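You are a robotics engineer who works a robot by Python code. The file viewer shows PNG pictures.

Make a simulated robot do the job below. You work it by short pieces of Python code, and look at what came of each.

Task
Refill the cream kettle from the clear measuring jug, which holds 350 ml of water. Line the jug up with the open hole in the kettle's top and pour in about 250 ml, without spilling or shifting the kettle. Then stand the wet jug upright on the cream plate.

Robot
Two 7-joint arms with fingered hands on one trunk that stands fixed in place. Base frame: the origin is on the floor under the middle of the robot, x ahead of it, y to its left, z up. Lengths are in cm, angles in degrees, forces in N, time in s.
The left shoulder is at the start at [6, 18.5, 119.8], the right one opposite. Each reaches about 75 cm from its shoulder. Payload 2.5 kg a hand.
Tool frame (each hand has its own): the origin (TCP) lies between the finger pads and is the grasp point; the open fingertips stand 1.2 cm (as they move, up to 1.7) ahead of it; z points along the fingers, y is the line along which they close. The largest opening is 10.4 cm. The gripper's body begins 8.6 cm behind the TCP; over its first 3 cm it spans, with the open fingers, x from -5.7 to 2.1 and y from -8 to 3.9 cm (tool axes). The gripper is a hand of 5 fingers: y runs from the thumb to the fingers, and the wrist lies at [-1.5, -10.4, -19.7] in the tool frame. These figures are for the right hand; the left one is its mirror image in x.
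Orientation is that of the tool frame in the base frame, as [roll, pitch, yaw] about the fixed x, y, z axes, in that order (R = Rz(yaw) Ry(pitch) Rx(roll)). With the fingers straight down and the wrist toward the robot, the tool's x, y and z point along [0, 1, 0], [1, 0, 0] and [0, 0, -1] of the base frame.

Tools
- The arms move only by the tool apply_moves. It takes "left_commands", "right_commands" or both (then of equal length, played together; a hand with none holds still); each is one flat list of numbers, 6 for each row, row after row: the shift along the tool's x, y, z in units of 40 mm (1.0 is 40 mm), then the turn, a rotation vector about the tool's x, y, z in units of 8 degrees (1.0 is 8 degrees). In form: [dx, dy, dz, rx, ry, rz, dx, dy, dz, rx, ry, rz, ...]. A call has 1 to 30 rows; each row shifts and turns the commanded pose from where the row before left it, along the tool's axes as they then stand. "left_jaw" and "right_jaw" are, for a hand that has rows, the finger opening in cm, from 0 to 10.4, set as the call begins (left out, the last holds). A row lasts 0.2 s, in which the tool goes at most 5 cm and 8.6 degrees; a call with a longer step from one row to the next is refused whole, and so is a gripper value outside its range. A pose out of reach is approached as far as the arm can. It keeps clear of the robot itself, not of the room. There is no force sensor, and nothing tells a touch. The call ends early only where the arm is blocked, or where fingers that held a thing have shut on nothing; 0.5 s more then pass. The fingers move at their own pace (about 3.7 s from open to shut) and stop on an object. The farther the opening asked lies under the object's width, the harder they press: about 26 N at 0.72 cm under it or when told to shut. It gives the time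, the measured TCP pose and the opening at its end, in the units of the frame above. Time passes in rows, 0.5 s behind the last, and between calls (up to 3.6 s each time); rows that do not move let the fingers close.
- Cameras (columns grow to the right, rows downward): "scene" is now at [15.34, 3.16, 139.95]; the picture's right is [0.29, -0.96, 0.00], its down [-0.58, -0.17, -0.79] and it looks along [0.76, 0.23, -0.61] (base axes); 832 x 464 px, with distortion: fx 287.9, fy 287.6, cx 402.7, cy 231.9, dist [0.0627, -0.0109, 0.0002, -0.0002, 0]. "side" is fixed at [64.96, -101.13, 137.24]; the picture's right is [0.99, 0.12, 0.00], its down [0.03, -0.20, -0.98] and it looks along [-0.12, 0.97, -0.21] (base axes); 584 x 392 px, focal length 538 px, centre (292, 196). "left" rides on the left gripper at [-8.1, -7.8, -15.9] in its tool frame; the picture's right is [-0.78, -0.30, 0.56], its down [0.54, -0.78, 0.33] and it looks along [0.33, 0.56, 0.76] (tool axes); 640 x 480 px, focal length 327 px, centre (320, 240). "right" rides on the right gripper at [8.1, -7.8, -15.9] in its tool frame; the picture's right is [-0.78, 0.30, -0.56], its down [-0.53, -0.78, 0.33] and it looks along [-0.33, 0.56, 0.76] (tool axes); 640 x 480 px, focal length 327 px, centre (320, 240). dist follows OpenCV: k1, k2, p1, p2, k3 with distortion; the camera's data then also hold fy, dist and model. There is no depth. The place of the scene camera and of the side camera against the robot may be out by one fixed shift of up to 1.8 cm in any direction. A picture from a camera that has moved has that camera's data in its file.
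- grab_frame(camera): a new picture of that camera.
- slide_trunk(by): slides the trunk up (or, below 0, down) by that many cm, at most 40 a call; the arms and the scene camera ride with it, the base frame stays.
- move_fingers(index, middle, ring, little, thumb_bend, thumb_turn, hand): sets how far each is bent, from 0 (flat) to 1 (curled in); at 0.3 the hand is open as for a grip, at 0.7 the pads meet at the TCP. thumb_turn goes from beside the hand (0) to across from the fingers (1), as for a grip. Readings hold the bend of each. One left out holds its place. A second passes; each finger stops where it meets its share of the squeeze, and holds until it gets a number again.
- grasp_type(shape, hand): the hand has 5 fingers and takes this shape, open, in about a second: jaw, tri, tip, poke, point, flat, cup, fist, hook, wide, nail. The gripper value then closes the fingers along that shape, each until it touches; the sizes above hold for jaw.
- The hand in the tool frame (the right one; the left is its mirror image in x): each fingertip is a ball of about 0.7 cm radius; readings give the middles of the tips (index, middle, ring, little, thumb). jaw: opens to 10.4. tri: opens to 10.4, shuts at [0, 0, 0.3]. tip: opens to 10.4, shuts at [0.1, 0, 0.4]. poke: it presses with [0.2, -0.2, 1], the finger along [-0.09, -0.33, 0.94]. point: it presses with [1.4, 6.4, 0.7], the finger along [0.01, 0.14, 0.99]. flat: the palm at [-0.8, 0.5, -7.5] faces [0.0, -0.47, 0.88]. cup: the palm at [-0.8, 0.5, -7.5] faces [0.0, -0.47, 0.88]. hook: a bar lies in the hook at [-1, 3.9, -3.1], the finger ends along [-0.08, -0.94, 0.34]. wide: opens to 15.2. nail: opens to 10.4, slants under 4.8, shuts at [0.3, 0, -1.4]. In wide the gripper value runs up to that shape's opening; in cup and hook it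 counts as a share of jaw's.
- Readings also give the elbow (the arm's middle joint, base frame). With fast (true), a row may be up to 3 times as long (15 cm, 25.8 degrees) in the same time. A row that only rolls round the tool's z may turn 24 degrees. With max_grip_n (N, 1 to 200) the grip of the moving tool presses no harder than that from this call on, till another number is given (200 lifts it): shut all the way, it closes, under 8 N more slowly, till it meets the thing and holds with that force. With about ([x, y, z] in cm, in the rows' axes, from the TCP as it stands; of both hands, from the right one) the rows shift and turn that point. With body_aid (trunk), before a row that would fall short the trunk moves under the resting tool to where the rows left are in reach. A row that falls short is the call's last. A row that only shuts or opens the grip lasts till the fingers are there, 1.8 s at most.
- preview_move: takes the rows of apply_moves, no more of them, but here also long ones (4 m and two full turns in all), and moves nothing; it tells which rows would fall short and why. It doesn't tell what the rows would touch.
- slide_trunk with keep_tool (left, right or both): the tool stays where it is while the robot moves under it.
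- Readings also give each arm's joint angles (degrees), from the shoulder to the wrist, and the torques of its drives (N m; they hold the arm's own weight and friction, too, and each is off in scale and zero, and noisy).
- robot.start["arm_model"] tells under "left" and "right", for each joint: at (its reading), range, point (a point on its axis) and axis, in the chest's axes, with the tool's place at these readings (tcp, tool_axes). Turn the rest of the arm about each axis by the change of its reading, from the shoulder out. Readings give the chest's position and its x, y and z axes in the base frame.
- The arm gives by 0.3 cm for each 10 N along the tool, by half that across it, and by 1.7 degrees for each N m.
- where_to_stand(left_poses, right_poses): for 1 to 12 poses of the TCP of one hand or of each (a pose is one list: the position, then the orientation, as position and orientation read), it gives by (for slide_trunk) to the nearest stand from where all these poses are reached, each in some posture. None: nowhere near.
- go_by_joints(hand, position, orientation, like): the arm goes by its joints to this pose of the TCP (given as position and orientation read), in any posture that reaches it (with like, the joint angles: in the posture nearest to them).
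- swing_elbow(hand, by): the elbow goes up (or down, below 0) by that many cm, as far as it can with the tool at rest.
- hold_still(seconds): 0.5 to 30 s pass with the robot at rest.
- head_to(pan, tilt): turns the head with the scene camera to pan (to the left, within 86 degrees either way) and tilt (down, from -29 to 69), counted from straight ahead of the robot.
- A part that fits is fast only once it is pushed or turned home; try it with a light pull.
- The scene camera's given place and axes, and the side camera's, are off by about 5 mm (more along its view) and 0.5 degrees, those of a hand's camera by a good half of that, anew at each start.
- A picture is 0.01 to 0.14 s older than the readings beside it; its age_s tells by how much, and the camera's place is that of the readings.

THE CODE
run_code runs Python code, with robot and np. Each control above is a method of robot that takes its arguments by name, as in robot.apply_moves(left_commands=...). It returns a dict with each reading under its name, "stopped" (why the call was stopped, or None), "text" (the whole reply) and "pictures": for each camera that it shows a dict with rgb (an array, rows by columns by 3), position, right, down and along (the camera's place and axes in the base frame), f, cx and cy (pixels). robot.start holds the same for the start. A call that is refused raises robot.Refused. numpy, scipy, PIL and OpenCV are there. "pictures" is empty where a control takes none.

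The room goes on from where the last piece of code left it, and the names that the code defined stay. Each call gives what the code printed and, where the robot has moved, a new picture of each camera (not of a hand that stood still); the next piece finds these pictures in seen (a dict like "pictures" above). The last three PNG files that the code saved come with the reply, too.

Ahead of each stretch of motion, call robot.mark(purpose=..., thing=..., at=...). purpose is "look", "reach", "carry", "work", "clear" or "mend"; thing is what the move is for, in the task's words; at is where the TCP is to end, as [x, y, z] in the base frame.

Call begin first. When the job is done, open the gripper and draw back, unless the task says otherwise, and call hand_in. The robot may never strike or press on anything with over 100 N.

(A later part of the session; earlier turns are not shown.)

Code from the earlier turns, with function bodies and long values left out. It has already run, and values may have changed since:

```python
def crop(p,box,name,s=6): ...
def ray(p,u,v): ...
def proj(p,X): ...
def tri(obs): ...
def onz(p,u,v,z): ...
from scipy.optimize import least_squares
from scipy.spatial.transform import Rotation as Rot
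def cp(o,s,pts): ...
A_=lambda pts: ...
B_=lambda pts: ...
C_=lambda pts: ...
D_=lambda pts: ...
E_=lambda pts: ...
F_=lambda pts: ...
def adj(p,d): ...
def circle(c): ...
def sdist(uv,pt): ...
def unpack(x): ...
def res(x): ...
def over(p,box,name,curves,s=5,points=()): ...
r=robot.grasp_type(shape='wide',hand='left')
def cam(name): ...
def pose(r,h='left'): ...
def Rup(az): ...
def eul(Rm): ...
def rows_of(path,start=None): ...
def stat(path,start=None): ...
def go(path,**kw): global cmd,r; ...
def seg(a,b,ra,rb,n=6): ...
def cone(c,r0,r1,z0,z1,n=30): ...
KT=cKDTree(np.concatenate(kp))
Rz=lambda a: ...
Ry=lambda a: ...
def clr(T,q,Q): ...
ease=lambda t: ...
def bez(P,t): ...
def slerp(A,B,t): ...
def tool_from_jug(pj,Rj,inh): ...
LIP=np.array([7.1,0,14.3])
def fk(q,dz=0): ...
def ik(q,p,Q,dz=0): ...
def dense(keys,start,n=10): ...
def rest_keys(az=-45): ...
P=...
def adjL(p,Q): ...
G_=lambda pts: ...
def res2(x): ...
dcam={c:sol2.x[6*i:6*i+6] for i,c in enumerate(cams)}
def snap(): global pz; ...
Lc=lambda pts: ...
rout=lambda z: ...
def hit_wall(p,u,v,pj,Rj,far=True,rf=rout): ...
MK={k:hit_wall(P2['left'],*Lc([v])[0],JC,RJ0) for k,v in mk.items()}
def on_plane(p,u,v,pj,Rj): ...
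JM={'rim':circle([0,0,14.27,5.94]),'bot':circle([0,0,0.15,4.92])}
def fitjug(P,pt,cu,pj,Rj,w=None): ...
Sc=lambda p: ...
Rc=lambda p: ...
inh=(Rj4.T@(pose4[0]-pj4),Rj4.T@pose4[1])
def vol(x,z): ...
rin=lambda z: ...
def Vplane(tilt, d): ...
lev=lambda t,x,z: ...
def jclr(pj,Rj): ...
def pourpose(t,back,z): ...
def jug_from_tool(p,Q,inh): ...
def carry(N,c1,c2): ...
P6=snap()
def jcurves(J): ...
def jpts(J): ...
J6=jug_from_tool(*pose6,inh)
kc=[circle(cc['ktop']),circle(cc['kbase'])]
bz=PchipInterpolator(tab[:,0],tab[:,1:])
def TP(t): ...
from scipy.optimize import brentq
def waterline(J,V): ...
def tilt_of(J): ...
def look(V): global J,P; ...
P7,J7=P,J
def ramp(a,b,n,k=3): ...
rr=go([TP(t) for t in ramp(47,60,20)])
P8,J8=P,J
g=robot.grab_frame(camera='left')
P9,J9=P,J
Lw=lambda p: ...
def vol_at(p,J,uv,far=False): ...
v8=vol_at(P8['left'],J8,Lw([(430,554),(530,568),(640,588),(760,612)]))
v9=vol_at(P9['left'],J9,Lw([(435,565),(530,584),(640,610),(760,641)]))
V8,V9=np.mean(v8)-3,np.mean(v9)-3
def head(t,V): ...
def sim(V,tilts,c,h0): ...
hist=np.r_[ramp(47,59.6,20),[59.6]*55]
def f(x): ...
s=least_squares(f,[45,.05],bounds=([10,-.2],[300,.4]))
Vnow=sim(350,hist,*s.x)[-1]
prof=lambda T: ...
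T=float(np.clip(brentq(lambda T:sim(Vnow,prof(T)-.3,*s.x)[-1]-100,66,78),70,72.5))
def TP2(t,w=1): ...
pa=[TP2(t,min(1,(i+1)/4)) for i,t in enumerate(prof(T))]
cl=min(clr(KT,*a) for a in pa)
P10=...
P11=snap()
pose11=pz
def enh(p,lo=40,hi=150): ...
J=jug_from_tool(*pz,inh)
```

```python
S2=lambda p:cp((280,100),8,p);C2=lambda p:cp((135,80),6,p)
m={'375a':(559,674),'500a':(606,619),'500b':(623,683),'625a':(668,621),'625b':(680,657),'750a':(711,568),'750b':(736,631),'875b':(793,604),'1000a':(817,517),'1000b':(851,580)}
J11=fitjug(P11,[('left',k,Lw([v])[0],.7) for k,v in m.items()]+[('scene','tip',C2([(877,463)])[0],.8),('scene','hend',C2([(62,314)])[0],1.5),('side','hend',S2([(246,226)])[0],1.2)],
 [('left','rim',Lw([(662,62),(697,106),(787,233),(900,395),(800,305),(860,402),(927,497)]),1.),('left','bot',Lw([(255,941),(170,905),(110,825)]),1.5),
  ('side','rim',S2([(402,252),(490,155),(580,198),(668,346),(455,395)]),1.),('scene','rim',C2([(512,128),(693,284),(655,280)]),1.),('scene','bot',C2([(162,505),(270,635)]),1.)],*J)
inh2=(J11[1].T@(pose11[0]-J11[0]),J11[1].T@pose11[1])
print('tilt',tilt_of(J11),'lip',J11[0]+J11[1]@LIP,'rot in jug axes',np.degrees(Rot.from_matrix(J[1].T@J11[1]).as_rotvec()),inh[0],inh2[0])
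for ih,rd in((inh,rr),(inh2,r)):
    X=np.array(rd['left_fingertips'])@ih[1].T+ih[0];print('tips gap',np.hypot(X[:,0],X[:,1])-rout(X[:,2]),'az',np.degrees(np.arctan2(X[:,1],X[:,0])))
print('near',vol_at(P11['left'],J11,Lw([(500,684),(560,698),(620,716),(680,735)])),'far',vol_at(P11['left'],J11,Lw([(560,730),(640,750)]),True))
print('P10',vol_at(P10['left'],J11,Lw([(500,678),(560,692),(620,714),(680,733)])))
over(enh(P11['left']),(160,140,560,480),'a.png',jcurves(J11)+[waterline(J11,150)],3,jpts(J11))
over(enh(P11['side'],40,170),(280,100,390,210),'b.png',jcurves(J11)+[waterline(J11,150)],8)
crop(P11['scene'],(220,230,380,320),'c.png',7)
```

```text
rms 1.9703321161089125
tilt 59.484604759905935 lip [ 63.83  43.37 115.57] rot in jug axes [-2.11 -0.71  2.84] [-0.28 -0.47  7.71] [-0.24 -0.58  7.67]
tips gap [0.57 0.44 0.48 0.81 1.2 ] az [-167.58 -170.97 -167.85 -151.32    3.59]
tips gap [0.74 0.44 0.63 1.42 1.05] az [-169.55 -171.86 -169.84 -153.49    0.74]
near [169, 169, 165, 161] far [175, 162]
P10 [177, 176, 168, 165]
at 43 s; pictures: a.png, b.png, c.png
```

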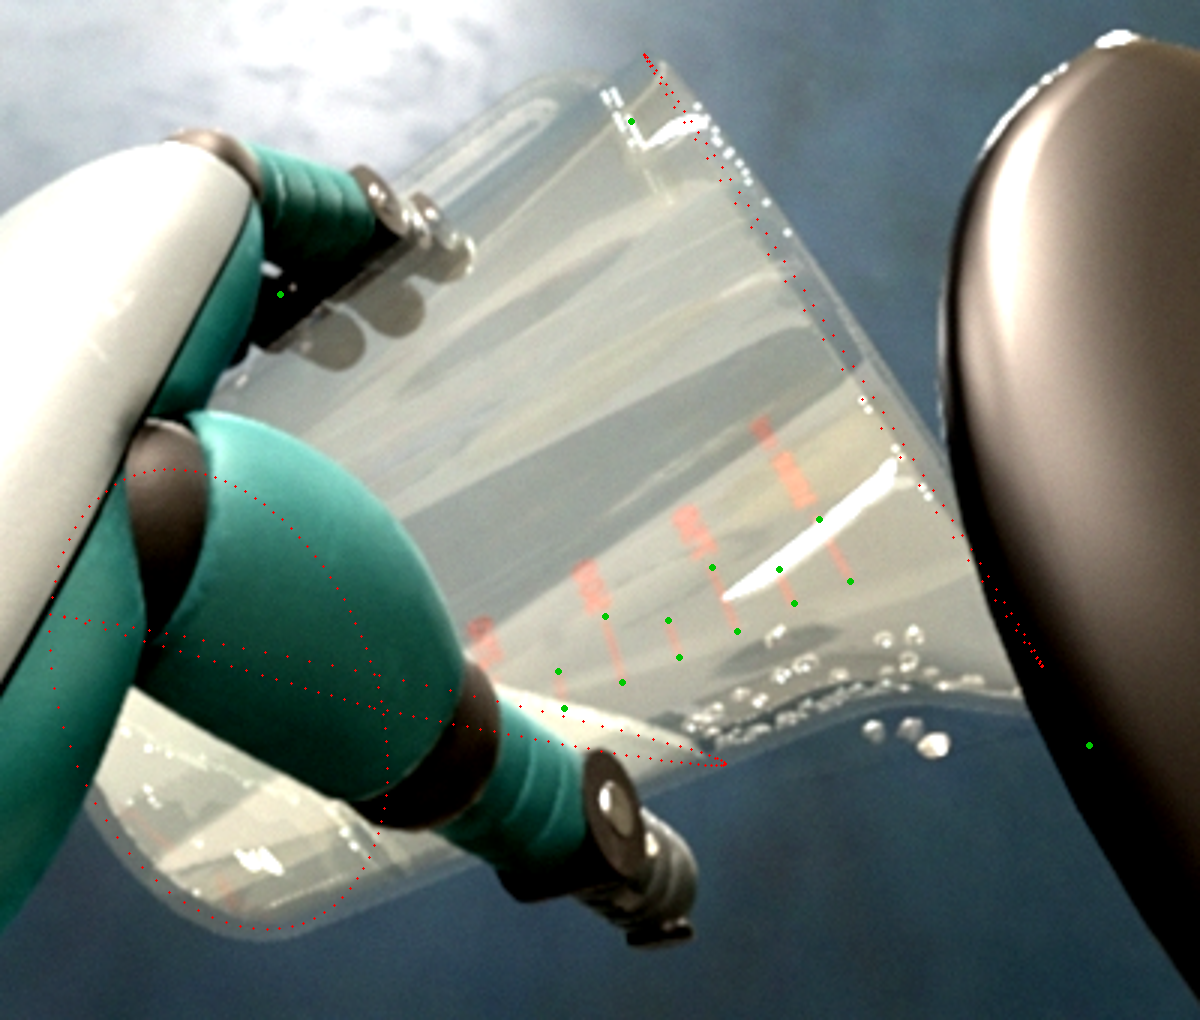

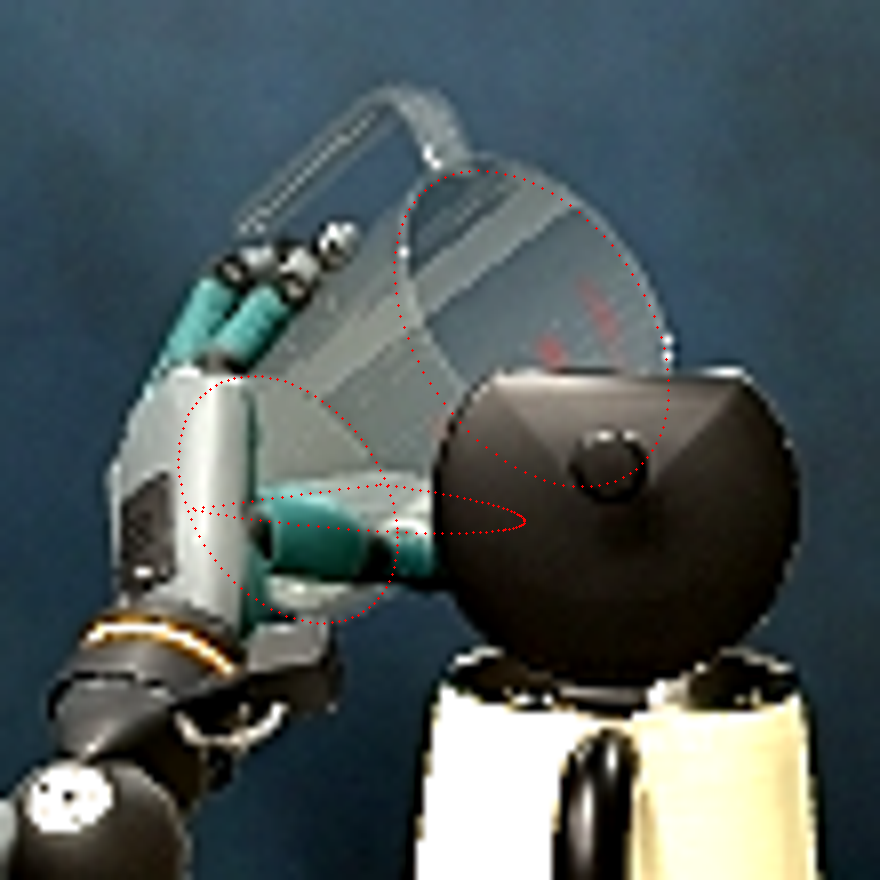

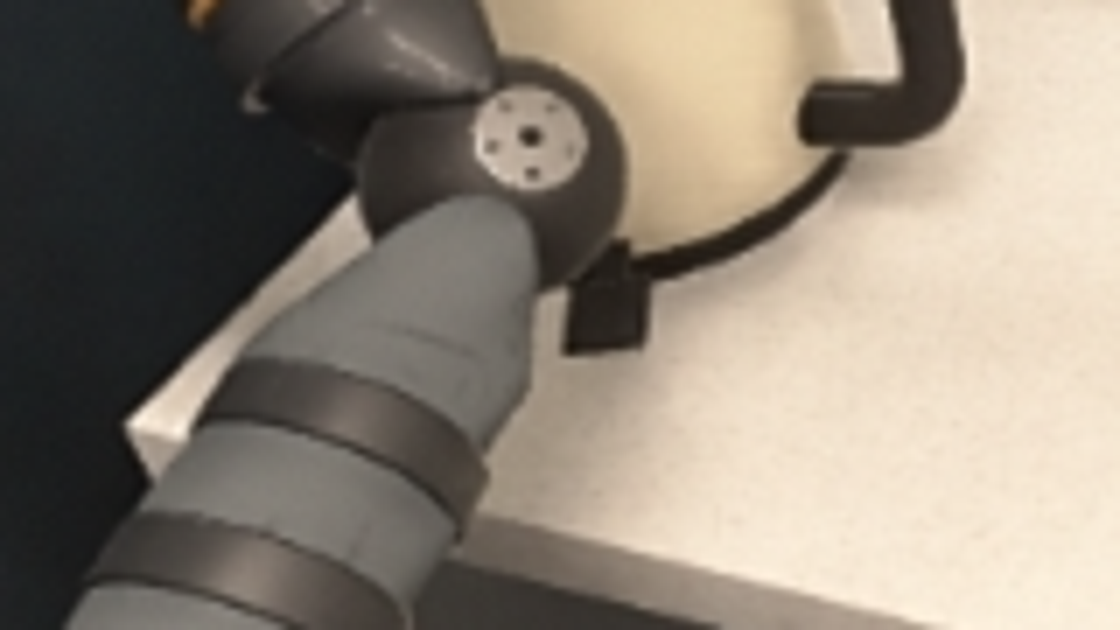

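```python
def silh(p,uv,q,Q):
    o,d=ray(p,*uv);o=Q.T@(o-q);d=Q.T@d;t0=-(o[:2]@d[:2])/(d[:2]@d[:2]);X=o+(t0+np.linspace(-2,2,41))[:,None]*d
    return (np.hypot(X[:,0],X[:,1])-rout(X[:,2])).min()/t0*p['f']
JM2={'near':circle([0,0,14.27,5.9])[400:680],'far':circle([0,0,14.27,5.9])[:380],'bot':circle([0,0,0.0,4.9]),'rim':JM['rim']}
def fit2(P,pt,cu,sil,pj,Rj):
    def f(x):
        Q=Rot.from_rotvec(np.radians(x[3:6])).as_matrix()@Rj;q=pj+x[:3];off={'left':np.zeros(2),'side':x[6:8],'scene':x[8:10]};o=list(x[:3]/2)+list(x[3:6]/8)+list(x[6:]/1.5)
        for c,k,uv,s in pt:o+=list((proj(P[c],q+Q@MK[k])[0]+off[c]-uv)/s)
        for c,k,us,s in cu:
            U=proj(P[c],JM2[k]@Q.T+q)+off[c];o+=[sdist(U,np.array(u))/s for u in us]
        return o+[silh(P['left'],u,q,Q)/.8 for u in sil]
    s=least_squares(f,np.zeros(10),loss='soft_l1');x=s.x;print('rms',np.sqrt((s.fun**2).mean()),x[6:],s.fun[-len(sil):])
    return pj+x[:3],Rot.from_rotvec(np.radians(x[3:6])).as_matrix()@Rj
J11=fit2(P11,[('left',k,Lw([v])[0],.8) for k,v in m.items()]+[('scene','tip',C2([(877,463)])[0],.8),('scene','hend',C2([(62,314)])[0],2),('side','hend',S2([(246,226)])[0],2)],
 [('left','near',Lw([(697,106),(787,233),(900,395)]),1.),('left','far',Lw([(800,305),(860,402),(927,497)]),1.),('left','bot',Lw([(255,941),(170,905),(110,825)]),1.5),
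  ('side','rim',S2([(402,252),(490,155),(580,198),(668,346),(455,395)]),1.),('scene','rim',C2([(512,128),(693,284),(655,280)]),1.),('scene','bot',C2([(162,505),(270,635)]),1.)],
 Lw([(330,925),(460,872),(660,783),(760,748),(480,180),(560,117),(640,55)]),*J11)
inh2=(J11[1].T@(pose11[0]-J11[0]),J11[1].T@pose11[1])
print('tilt',tilt_of(J11),'lip',J11[0]+J11[1]@LIP,'rot in jug axes',np.degrees(Rot.from_matrix(J[1].T@J11[1]).as_rotvec()),inh[0],inh2[0])
print('near',vol_at(P11['left'],J11,Lw([(500,684),(560,698),(620,716),(680,735)])),'far',vol_at(P11['left'],J11,Lw([(560,730),(640,750)]),True))
X=np.array(r['left_fingertips'])@inh2[1].T+inh2[0];print('tips gap',np.hypot(X[:,0],X[:,1])-rout(X[:,2]),'az',np.degrees(np.arctan2(X[:,1],X[:,0])))
print('P7 outline',[round(silh(P7['left'],u,*J7),1) for u in Lw([(330,928),(460,877),(660,797),(760,764),(480,170),(560,110),(630,50)])])
over(enh(P11['left']),(160,140,560,480),'a.png',jcurves(J11)+[waterline(J11,150)],3,jpts(J11))
over(enh(P9['left']),(160,140,560,480),'b.png',jcurves(J9),3,jpts(J9))
over(enh(P9['scene'],30,150),(135,80,335,230),'c.png',jcurves(J9)+kc,6,jpts(J9))
```

```text
rms 0.8379299527732404 [ 0.23 -0.67 -0.38 -0.61] [ 1.08  0.83 -1.86 -0.35  1.12  0.39 -0.63]
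tilt 57.02972995282694 lip [ 63.94  43.32 116.14] rot in jug axes [-3.87 -3.24  1.06] [-0.28 -0.47  7.71] [-0.08 -0.63  7.56]
near [163, 163, 160, 158] far [167, 154]
tips gap [0.57 0.34 0.59 1.41 1.22] az [-166.75 -169.77 -168.38 -152.66    2.12]
P7 outline [np.float64(4.4), np.float64(3.2), np.float64(0.6), np.float64(1.0), np.float64(0.4), np.float64(-1.5), np.float64(-1.3)]
at 43 s; pictures: a.png, b.png, c.png
```

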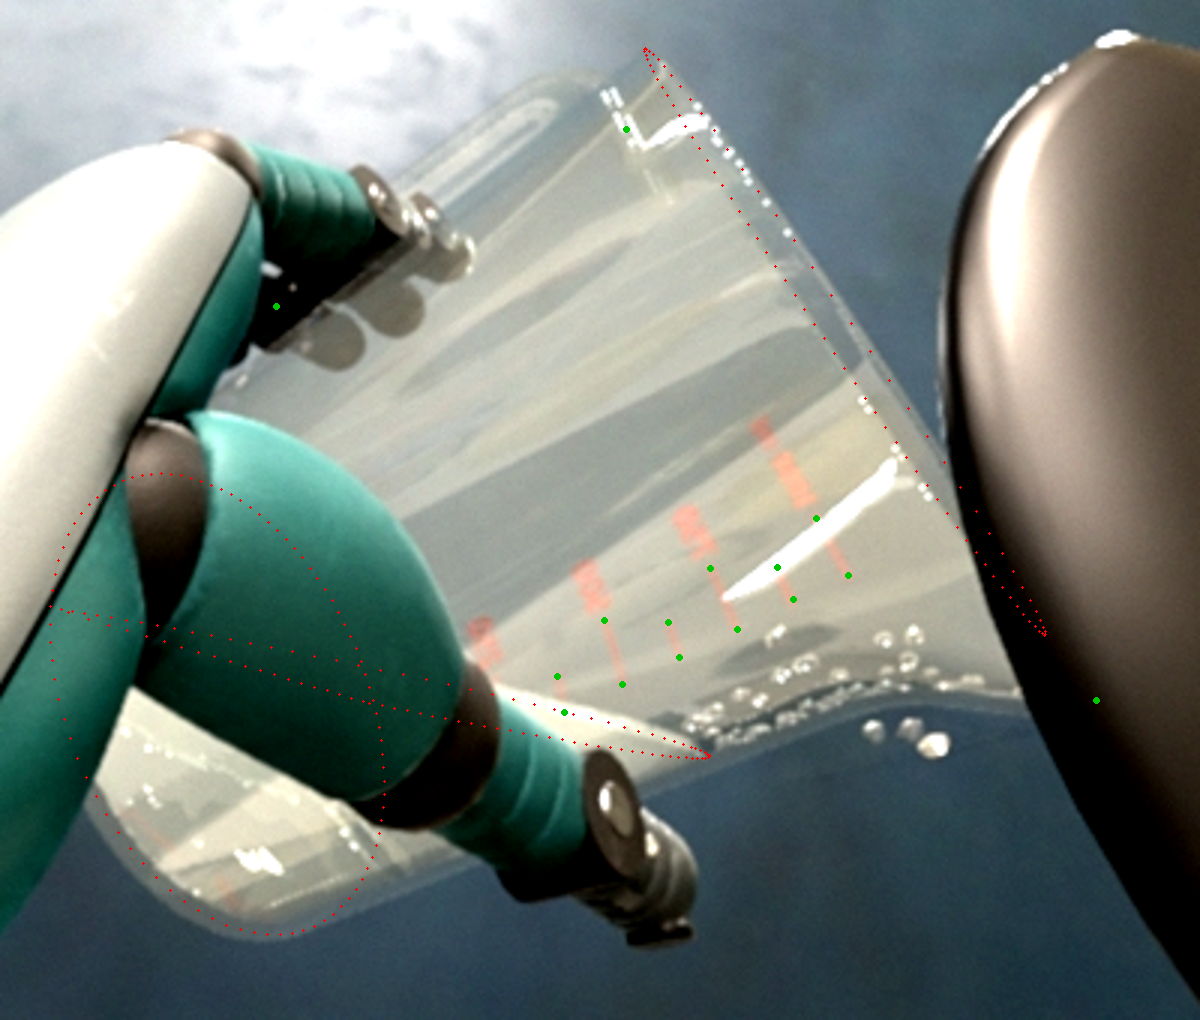

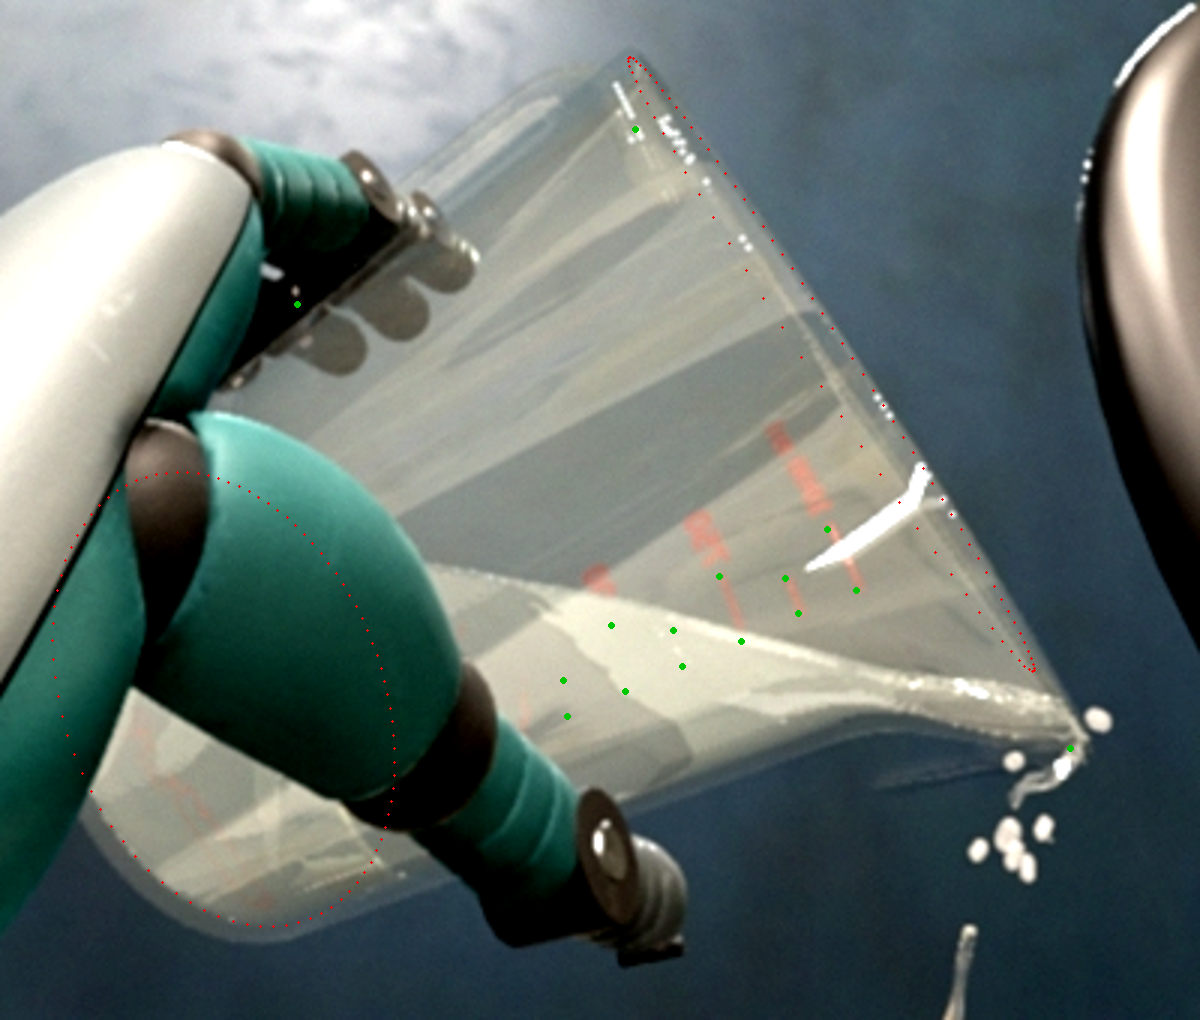

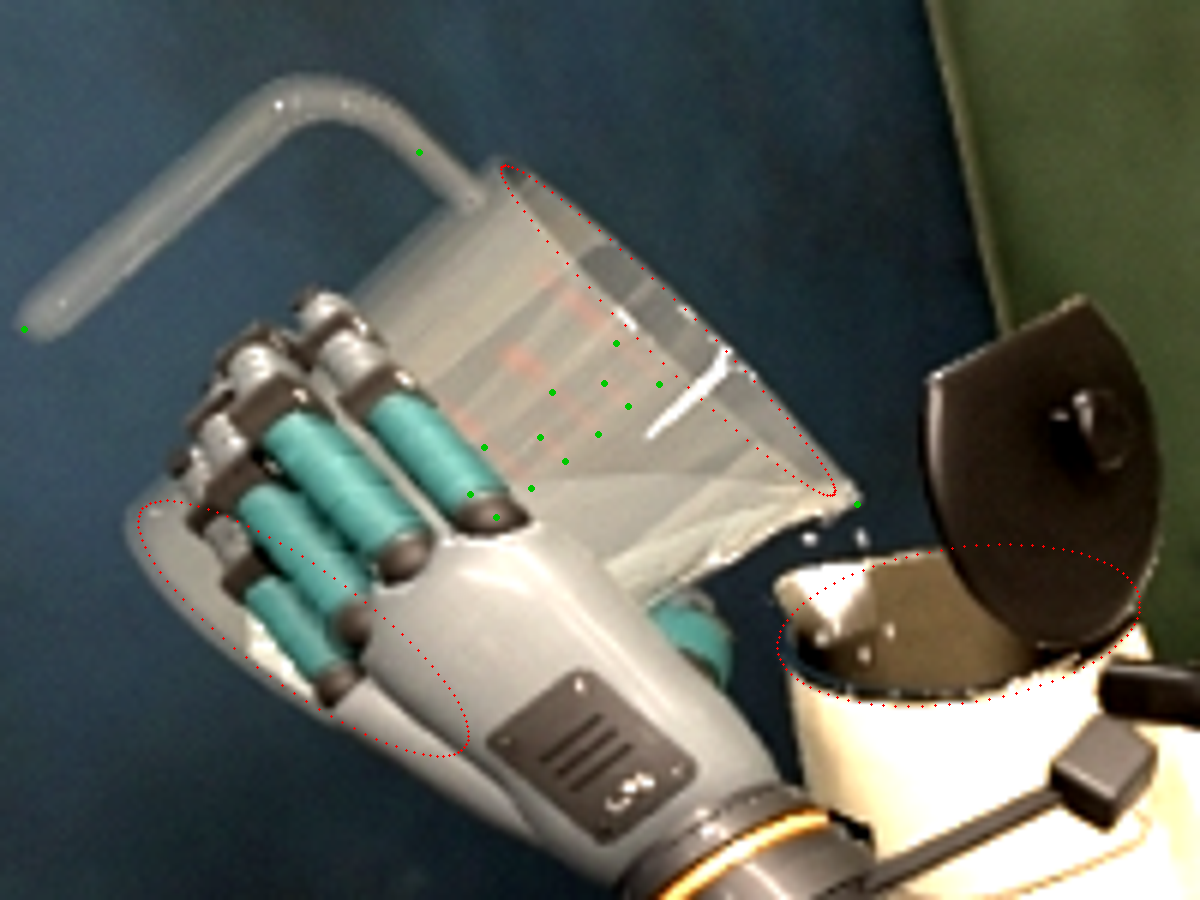

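```python
J9f=fit2(P9,[('left',k,Lw([v])[0],1.2) for k,v in {'1000a':(830,527),'1000b':(859,590),'750a':(722,575),'875b':(801,612)}.items()]+[('left','tip',Lw([(1082,738)])[0],2),('scene','tip',C2([(858,497)])[0],1.2),('scene','hend',C2([(32,331)])[0],2)],
 [('left','rim',Lw([(706,181),(745,242),(884,405),(950,514)]),2.),('left','bot',Lw([(255,943),(170,915),(110,850)]),1.5),('scene','rim',C2([(497,158),(690,313),(625,320)]),1.),('scene','bot',C2([(125,520),(250,668)]),1.)],
 Lw([(330,930),(460,882),(660,799),(760,765),(480,170),(560,110),(630,50)]),*J9)
print(tilt_of(J9f),np.degrees(Rot.from_matrix(J9[1].T@J9f[1]).as_rotvec()))
v8=vol_at(P8['left'],J9f,Lw([(430,554),(530,568),(640,588),(760,612)]));v9=vol_at(P9['left'],J9f,Lw([(435,565),(530,584),(640,610),(760,641)]));print(v8,v9)
d9=tilt_of(J9f)-59.6;d11=tilt_of(J11)-60.22
hist2=np.r_[hist+d9,[59.6+d9]*3,prof(T)-.3+d11]
def f(x):
    o=sim(350,hist2,*x);return [(o[21]-np.mean(v8)+5)/5,(o[50]-np.mean(v9)+5)/5,(o[-1]-155)/5,np.log(x[0]/45)/.6,(x[1]-.05)/.15]
s=least_squares(f,[45,.05],bounds=([10,-.3],[300,.4]));print(s.x,s.fun,d9,d11)
prof2=lambda T:np.r_[ramp(60,T,10,2),[T]*7,ramp(T,60,5,2)]
for T2 in(73,74,75,76,77): o=sim(155,prof2(T2)-.3+d11,*s.x);print(T2,o[-1].round(),(-np.diff(o)*5).round(),round(clr(KT,*TP2(T2)),1))
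```

```text
rms 0.7243553310148508 [-0.   -0.   -1.09 -1.08] [ 0.89  1.06 -1.42 -0.43  2.3  -0.46 -0.53]
58.22257114498083 [-0.42 -1.39 -0.22]
[334, 337, 337, 340] [319, 314, 308, 305]
[32.5  -0.11] [ 1.34  0.32 -0.44 -0.54 -1.04] -1.3774288550191685 -3.1902700471730583
73 122.0 [-0. -0. -0. -0.  0.  3.  9. 19. 23. 21. 19. 17. 15. 14. 13. 11.  3. -0.
 -0. -0. -0.] 1.2
74 111.0 [-0. -0. -0. -0.  1.  5. 15. 27. 31. 28. 24. 21. 19. 17. 15. 14.  3. -0.
 -0. -0. -0.] 1.3
75 99.0 [-0. -0. -0. -0.  2.  9. 21. 35. 40. 34. 30. 26. 23. 20. 18. 16.  4. -0.
 -0. -0. -0.] 1.4
76 88.0 [-0. -0. -0.  0.  4. 14. 28. 44. 49. 41. 35. 30. 26. 23. 20. 18.  4. -0.
 -0. -0. -0.] 1.4
77 76.0 [-0. -0. -0.  0.  7. 19. 36. 54. 57. 48. 41. 34. 29. 25. 22. 19.  4. -0.
 -0. -0. -0.] 1.5
at 43 s; pictures: none, as the robot has not moved
```

```python
T2=75.0
robot.mark(purpose="work",thing="pour about 250 ml from the measuring jug into the cream kettle",at=[float(v) for v in TP2(T2)[0]])
go([TP2(t) for t in ramp(60,T2,10,2)])
same=r['left_bend'][4]>0.2
go([TP2(t) for t in np.r_[[T2]*(4 if same else 0),ramp(T2,60,5,2)]])
P12=snap();pose12=pz;J12=jug_from_tool(*pz,inh2)
over(enh(P12['left']),(160,140,560,480),'a.png',jcurves(J12)+[waterline(J12,100)],3,jpts(J12))
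over(enh(P12['side'],40,170),(280,100,390,210),'b.png',jcurves(J12)+[waterline(J12,100)],8)
over(enh(P12['scene'],30,150),(135,80,335,230),'c.png',jcurves(J12)+kc,6)
```

```text
stopped: None | t 45.7 pos [ 57.12  48.35 119.38] err [-0.16  0.15 -0.17] rot err [0.06 0.11 0.29]
left_grip_width 10.37
left_bend [0.3, 0.32, 0.33, 0.3, 0.3, 0.96]
left_fingertips [[-0.72, 5.93, 0.2], [1.06, 5.57, 0.45], [2.67, 5.59, 0.09], [4.5, 5.83, -1.93], [-0.2, -6.83, -0.19]]
left_joint angles [33.5, 32.4, -9.7, 72.4, -102.2, -57.8, 125.0]
left_joint torques [10.5, 5.99, 2.46, 5.05, -1.02, -0.25, 0.02]
left_elbow [20.36, 32.46, 101.82]
chest position [0.39, 0.14, 119.69]
stopped: None | t 48.0 pos [ 56.37  49.11 118.53] err [-0.05  0.05 -0.18] rot err [-0.06 -0.06  0.14]
left_grip_width 10.36
left_bend [0.3, 0.32, 0.33, 0.3, 0.3, 0.96]
left_fingertips [[-0.6, 5.99, 0.24], [1.27, 5.61, 0.39], [2.72, 5.5, 0.14], [4.5, 5.83, -1.93], [-0.1, -6.75, -0.08]]
left_joint angles [36.5, 27.2, -7.8, 68.7, -100.6, -65.0, 132.6]
left_joint torques [11.4, 4.84, 1.78, 4.91, -1.21, -0.08, 0.08]
left_elbow [21.94, 30.82, 101.76]
chest position [0.41, 0.11, 119.69]
at 49 s; pictures: scene, side, a.png, b.png, c.png
```

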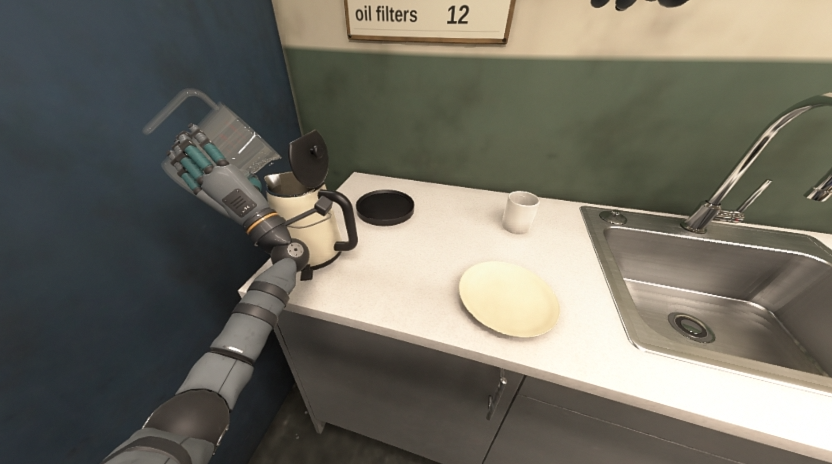

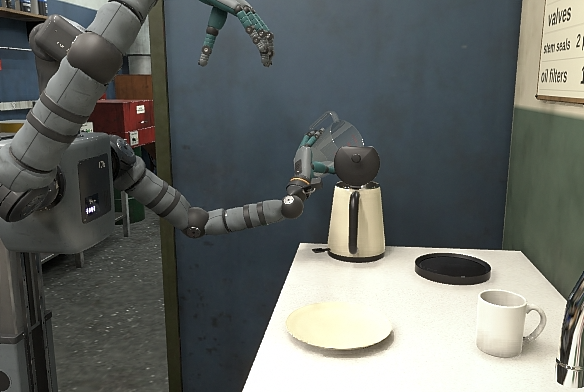

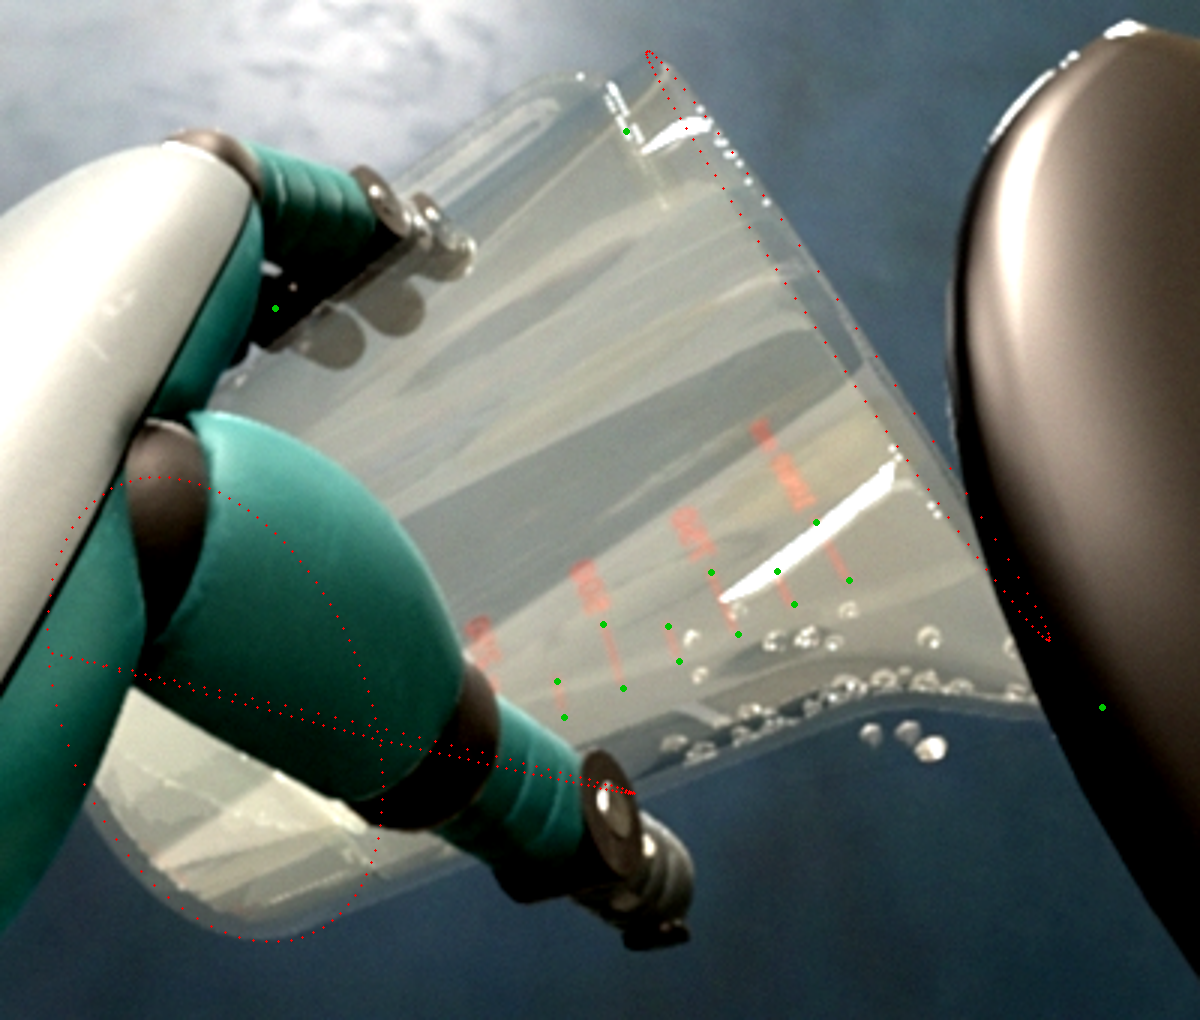

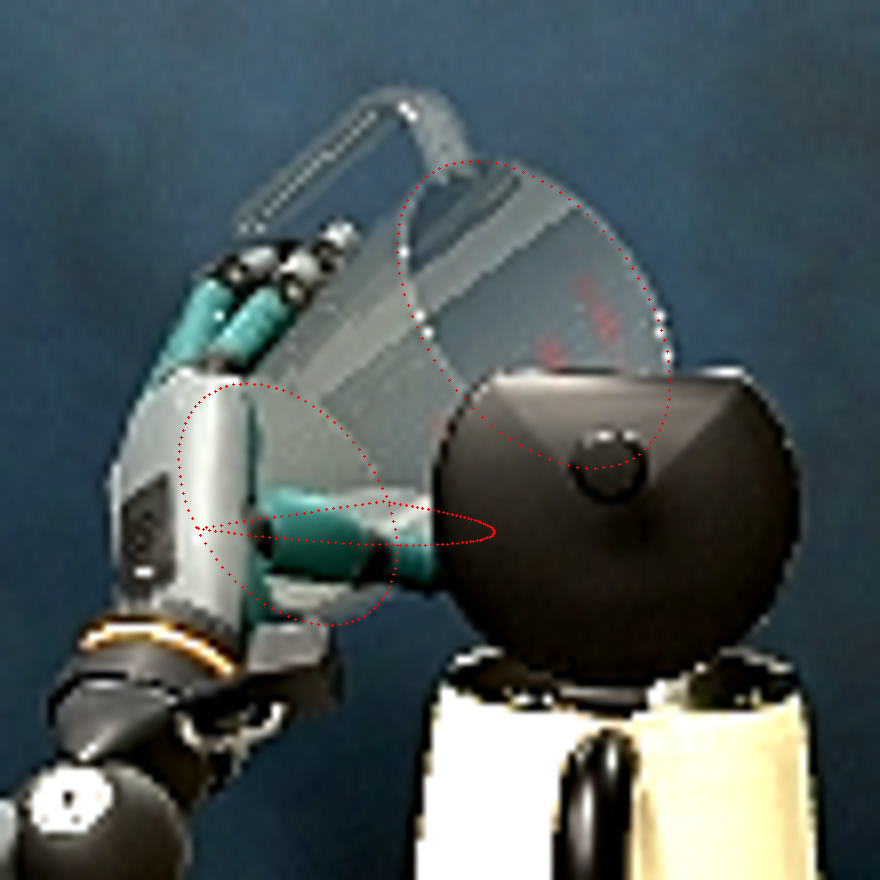

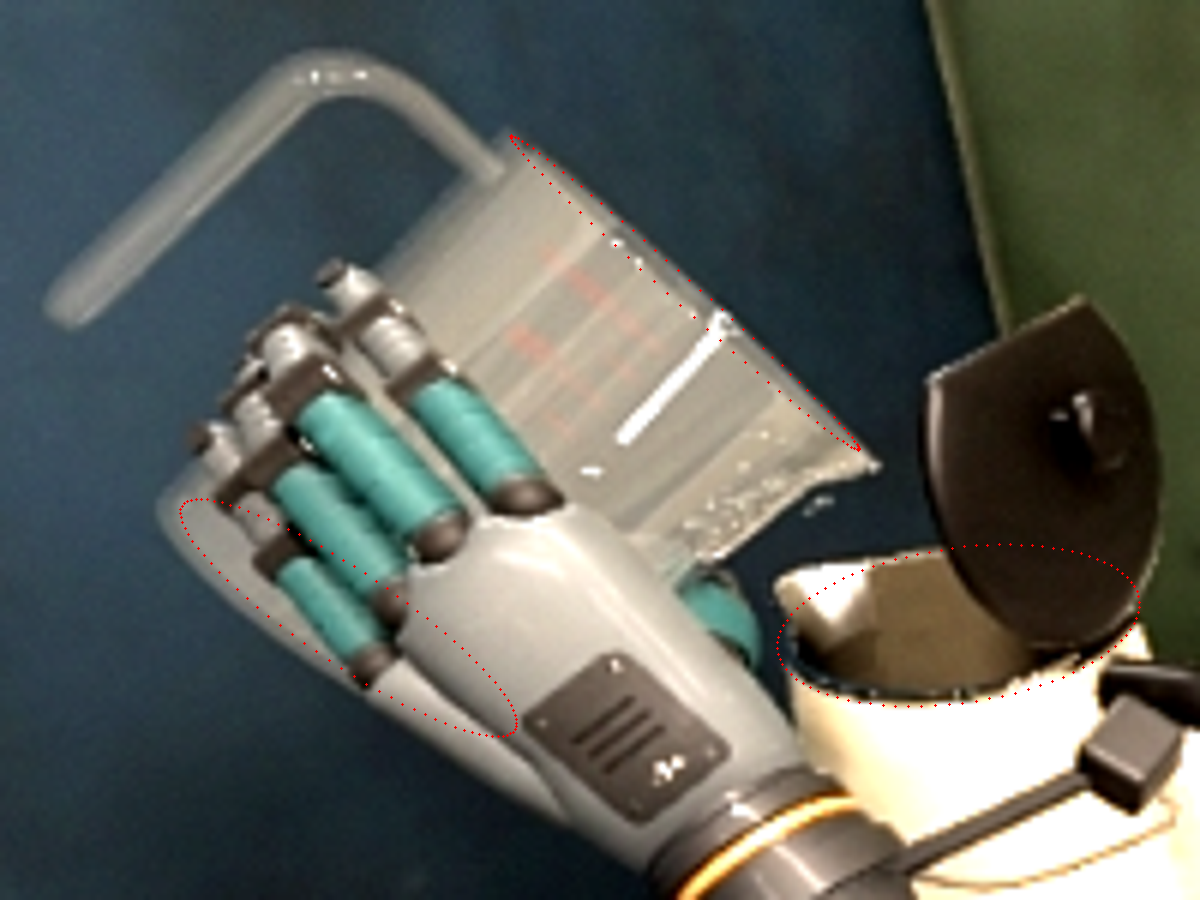

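```python
PL=np.array([61.41,-6.48])
robot.mark(purpose="carry",thing="wet jug to the cream plate",at=[61.5,-5.9,99.3])
pa=[TP2(60-40*ease(t),1-ease(min(1,t*1.8))) for t in np.arange(1,11)/10]
print(stat(pa),min(clr(KT,*a) for a in pa))
go(pa)
P13=snap();pose13=pz;J13=jug_from_tool(*pz,inh2)
over(enh(P13['left'],30,170),(160,140,560,480),'a.png',[waterline(J13,100)],3,jpts(J13))
over(enh(P13['side'],40,170),(280,110,390,210),'b.png',[waterline(J13,100)],8)
over(enh(P13['scene'],30,170),(95,100,295,250),'c.png',[waterline(J13,100)],6)
```

```text
(10, np.float64(1.11), np.float64(5.92)) 1.0349879421947716
stopped: None | t 51.5 pos [ 52.11  53.26 116.74] err [-0.07 -0.04 -0.09] rot err [-0.04  0.18  0.3 ]
left_grip_width 10.36
left_bend [0.3, 0.32, 0.33, 0.3, 0.3, 0.96]
left_fingertips [[-0.6, 5.99, 0.24], [1.27, 5.61, 0.39], [2.75, 5.65, 0.07], [4.5, 5.83, -1.93], [-0.1, -6.75, -0.08]]
left_joint angles [40.9, 18.8, 4.1, 71.7, -87.8, -74.3, 145.0]
left_joint torques [11.11, 4.35, -0.34, 4.79, -1.61, 0.65, 0.05]
left_elbow [24.08, 27.18, 101.61]
chest position [0.4, 0.12, 119.69]
at 52 s; pictures: scene, left, side, a.png, b.png, c.png
```

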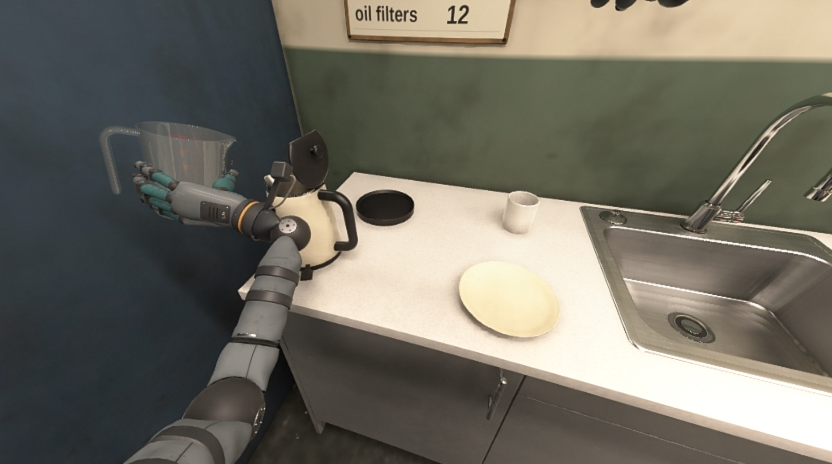

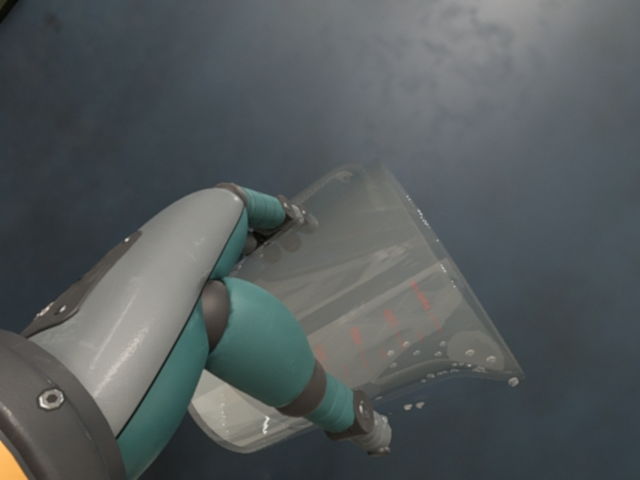

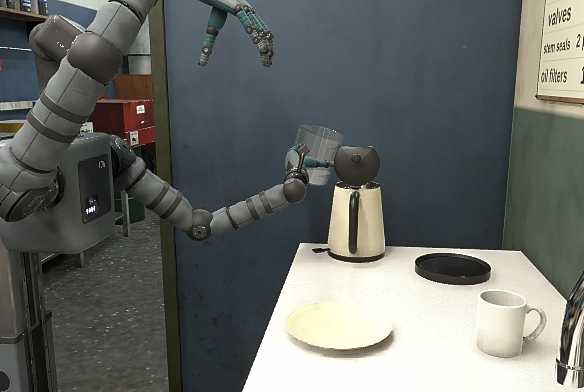

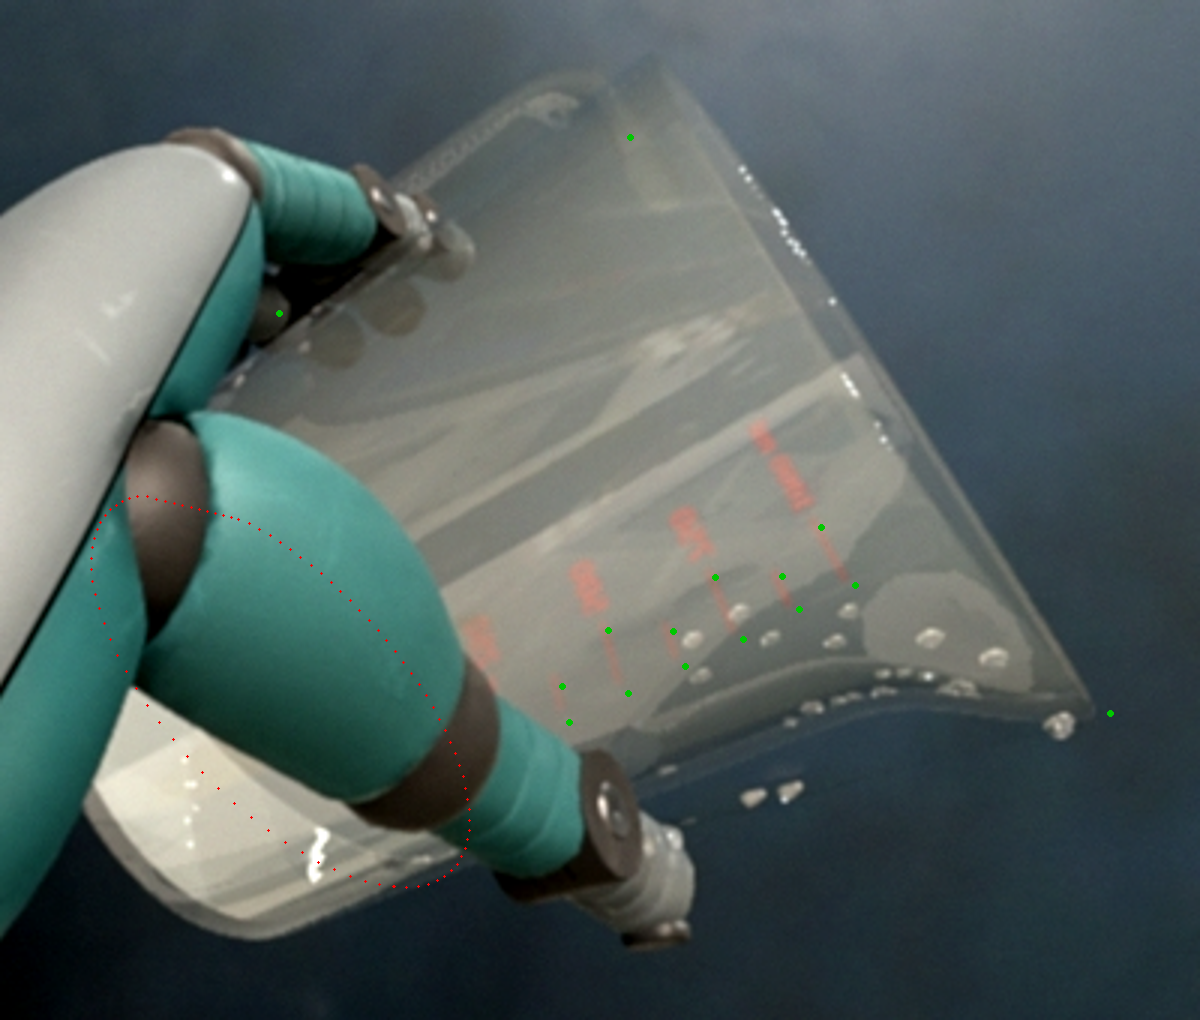

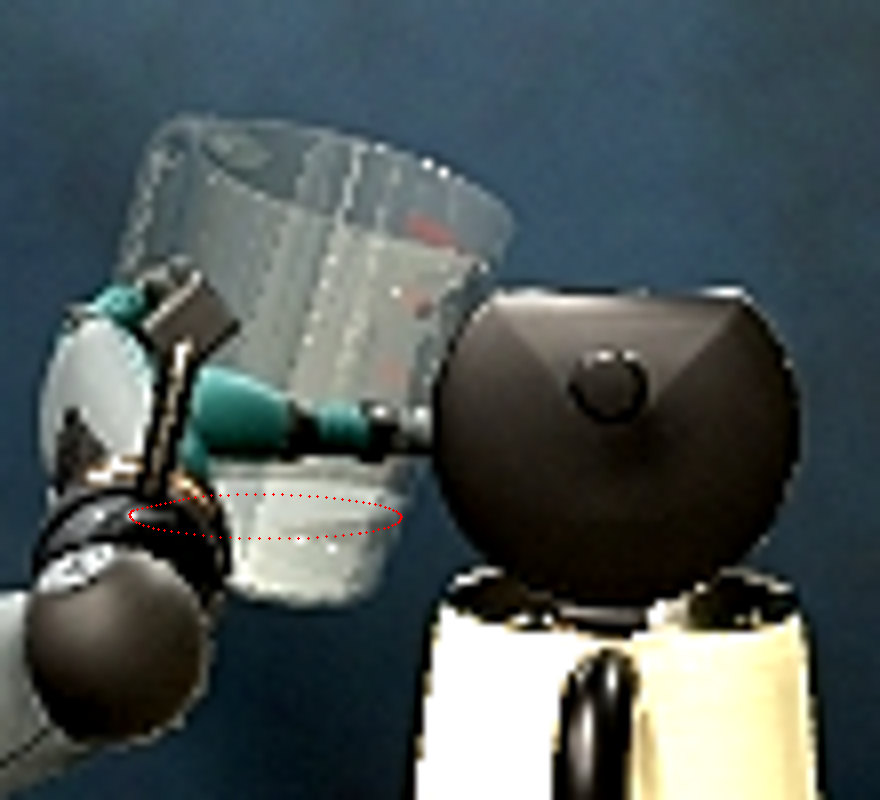

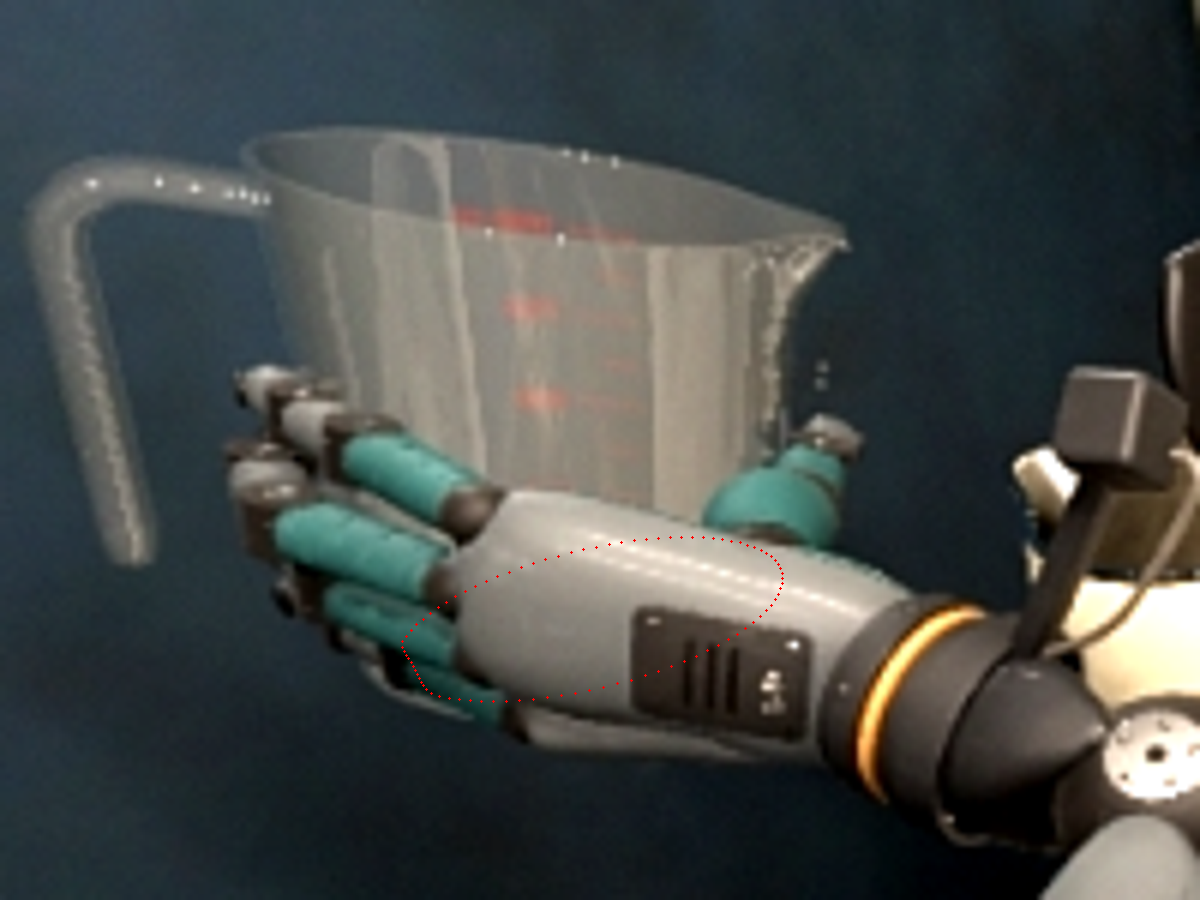

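```python
def avg(name,n=4):
    ps=[robot.grab_frame(camera=name)['pictures'][name] for i in range(n)];q=dict(ps[0]);q['rgb']=np.mean([p['rgb'] for p in ps],0).round().astype(np.uint8)
    return adjL(q,pose(r)[1]) if name=='left' else adj(q,dcam[name])
P14={c:avg(c) for c in('left','side','scene')}
S3=lambda p:cp((280,110),8,p);C3=lambda p:cp((95,100),6,p)
m14={'375a':(556,676),'375b':(562,714),'500a':(603,621),'500b':(621,686),'625a':(666,623),'625b':(678,659),'750a':(709,570),'875a':(776,569),'875b':(792,607),'1000a':(815,519),'1000b':(849,583)}
J14=fit2(P14,[('left',k,Lw([v])[0],.8) for k,v in m14.items()]+[('left','tip',Lw([(1093,710)])[0],2),('scene','tip',C3([(842,233)])[0],1),('scene','hend',C3([(132,560)])[0],2)],
 [('left','near',Lw([(744,173),(795,243),(833,301)]),1.),('left','far',Lw([(850,384),(883,437)]),1.),('left','bot',Lw([(255,940),(170,905),(110,838)]),1.5),
  ('side','rim',S3([(430,166),(514,228),(290,122),(380,240)]),1.),('side','bot',S3([(320,607),(260,600)]),1.),('scene','rim',C3([(241,152),(585,156),(560,238),(380,127)]),1.)],
 Lw([(330,922),(460,870),(660,785),(760,748),(560,119),(640,58)]),*J13)
inh3=(J14[1].T@(pose13[0]-J14[0]),J14[1].T@pose13[1])
print(tilt_of(J14),np.degrees(Rot.from_matrix(J13[1].T@J14[1]).as_rotvec()),inh3[0])
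crop(enh(P14['left'],70,190),(180,350,340,470),'a.png',7)
over(enh(P14['left'],70,190),(180,350,340,470),'b.png',[waterline(J14,v) for v in(100,125)],7)
over(enh(P14['side'],50,170),(300,160,345,195),'c.png',[waterline(J14,100),JM2['bot']@J14[1].T+J14[0]],20)
```

```text
rms 0.6635529829883784 [ 0.66 -0.16 -0.81 -1.19] [ 0.43  0.18 -1.72 -1.02  0.58 -0.51]
17.716880980092796 [0.01 0.45 0.08] [ 0.11 -0.54  7.62]
at 52 s; pictures: a.png, b.png, c.png
```

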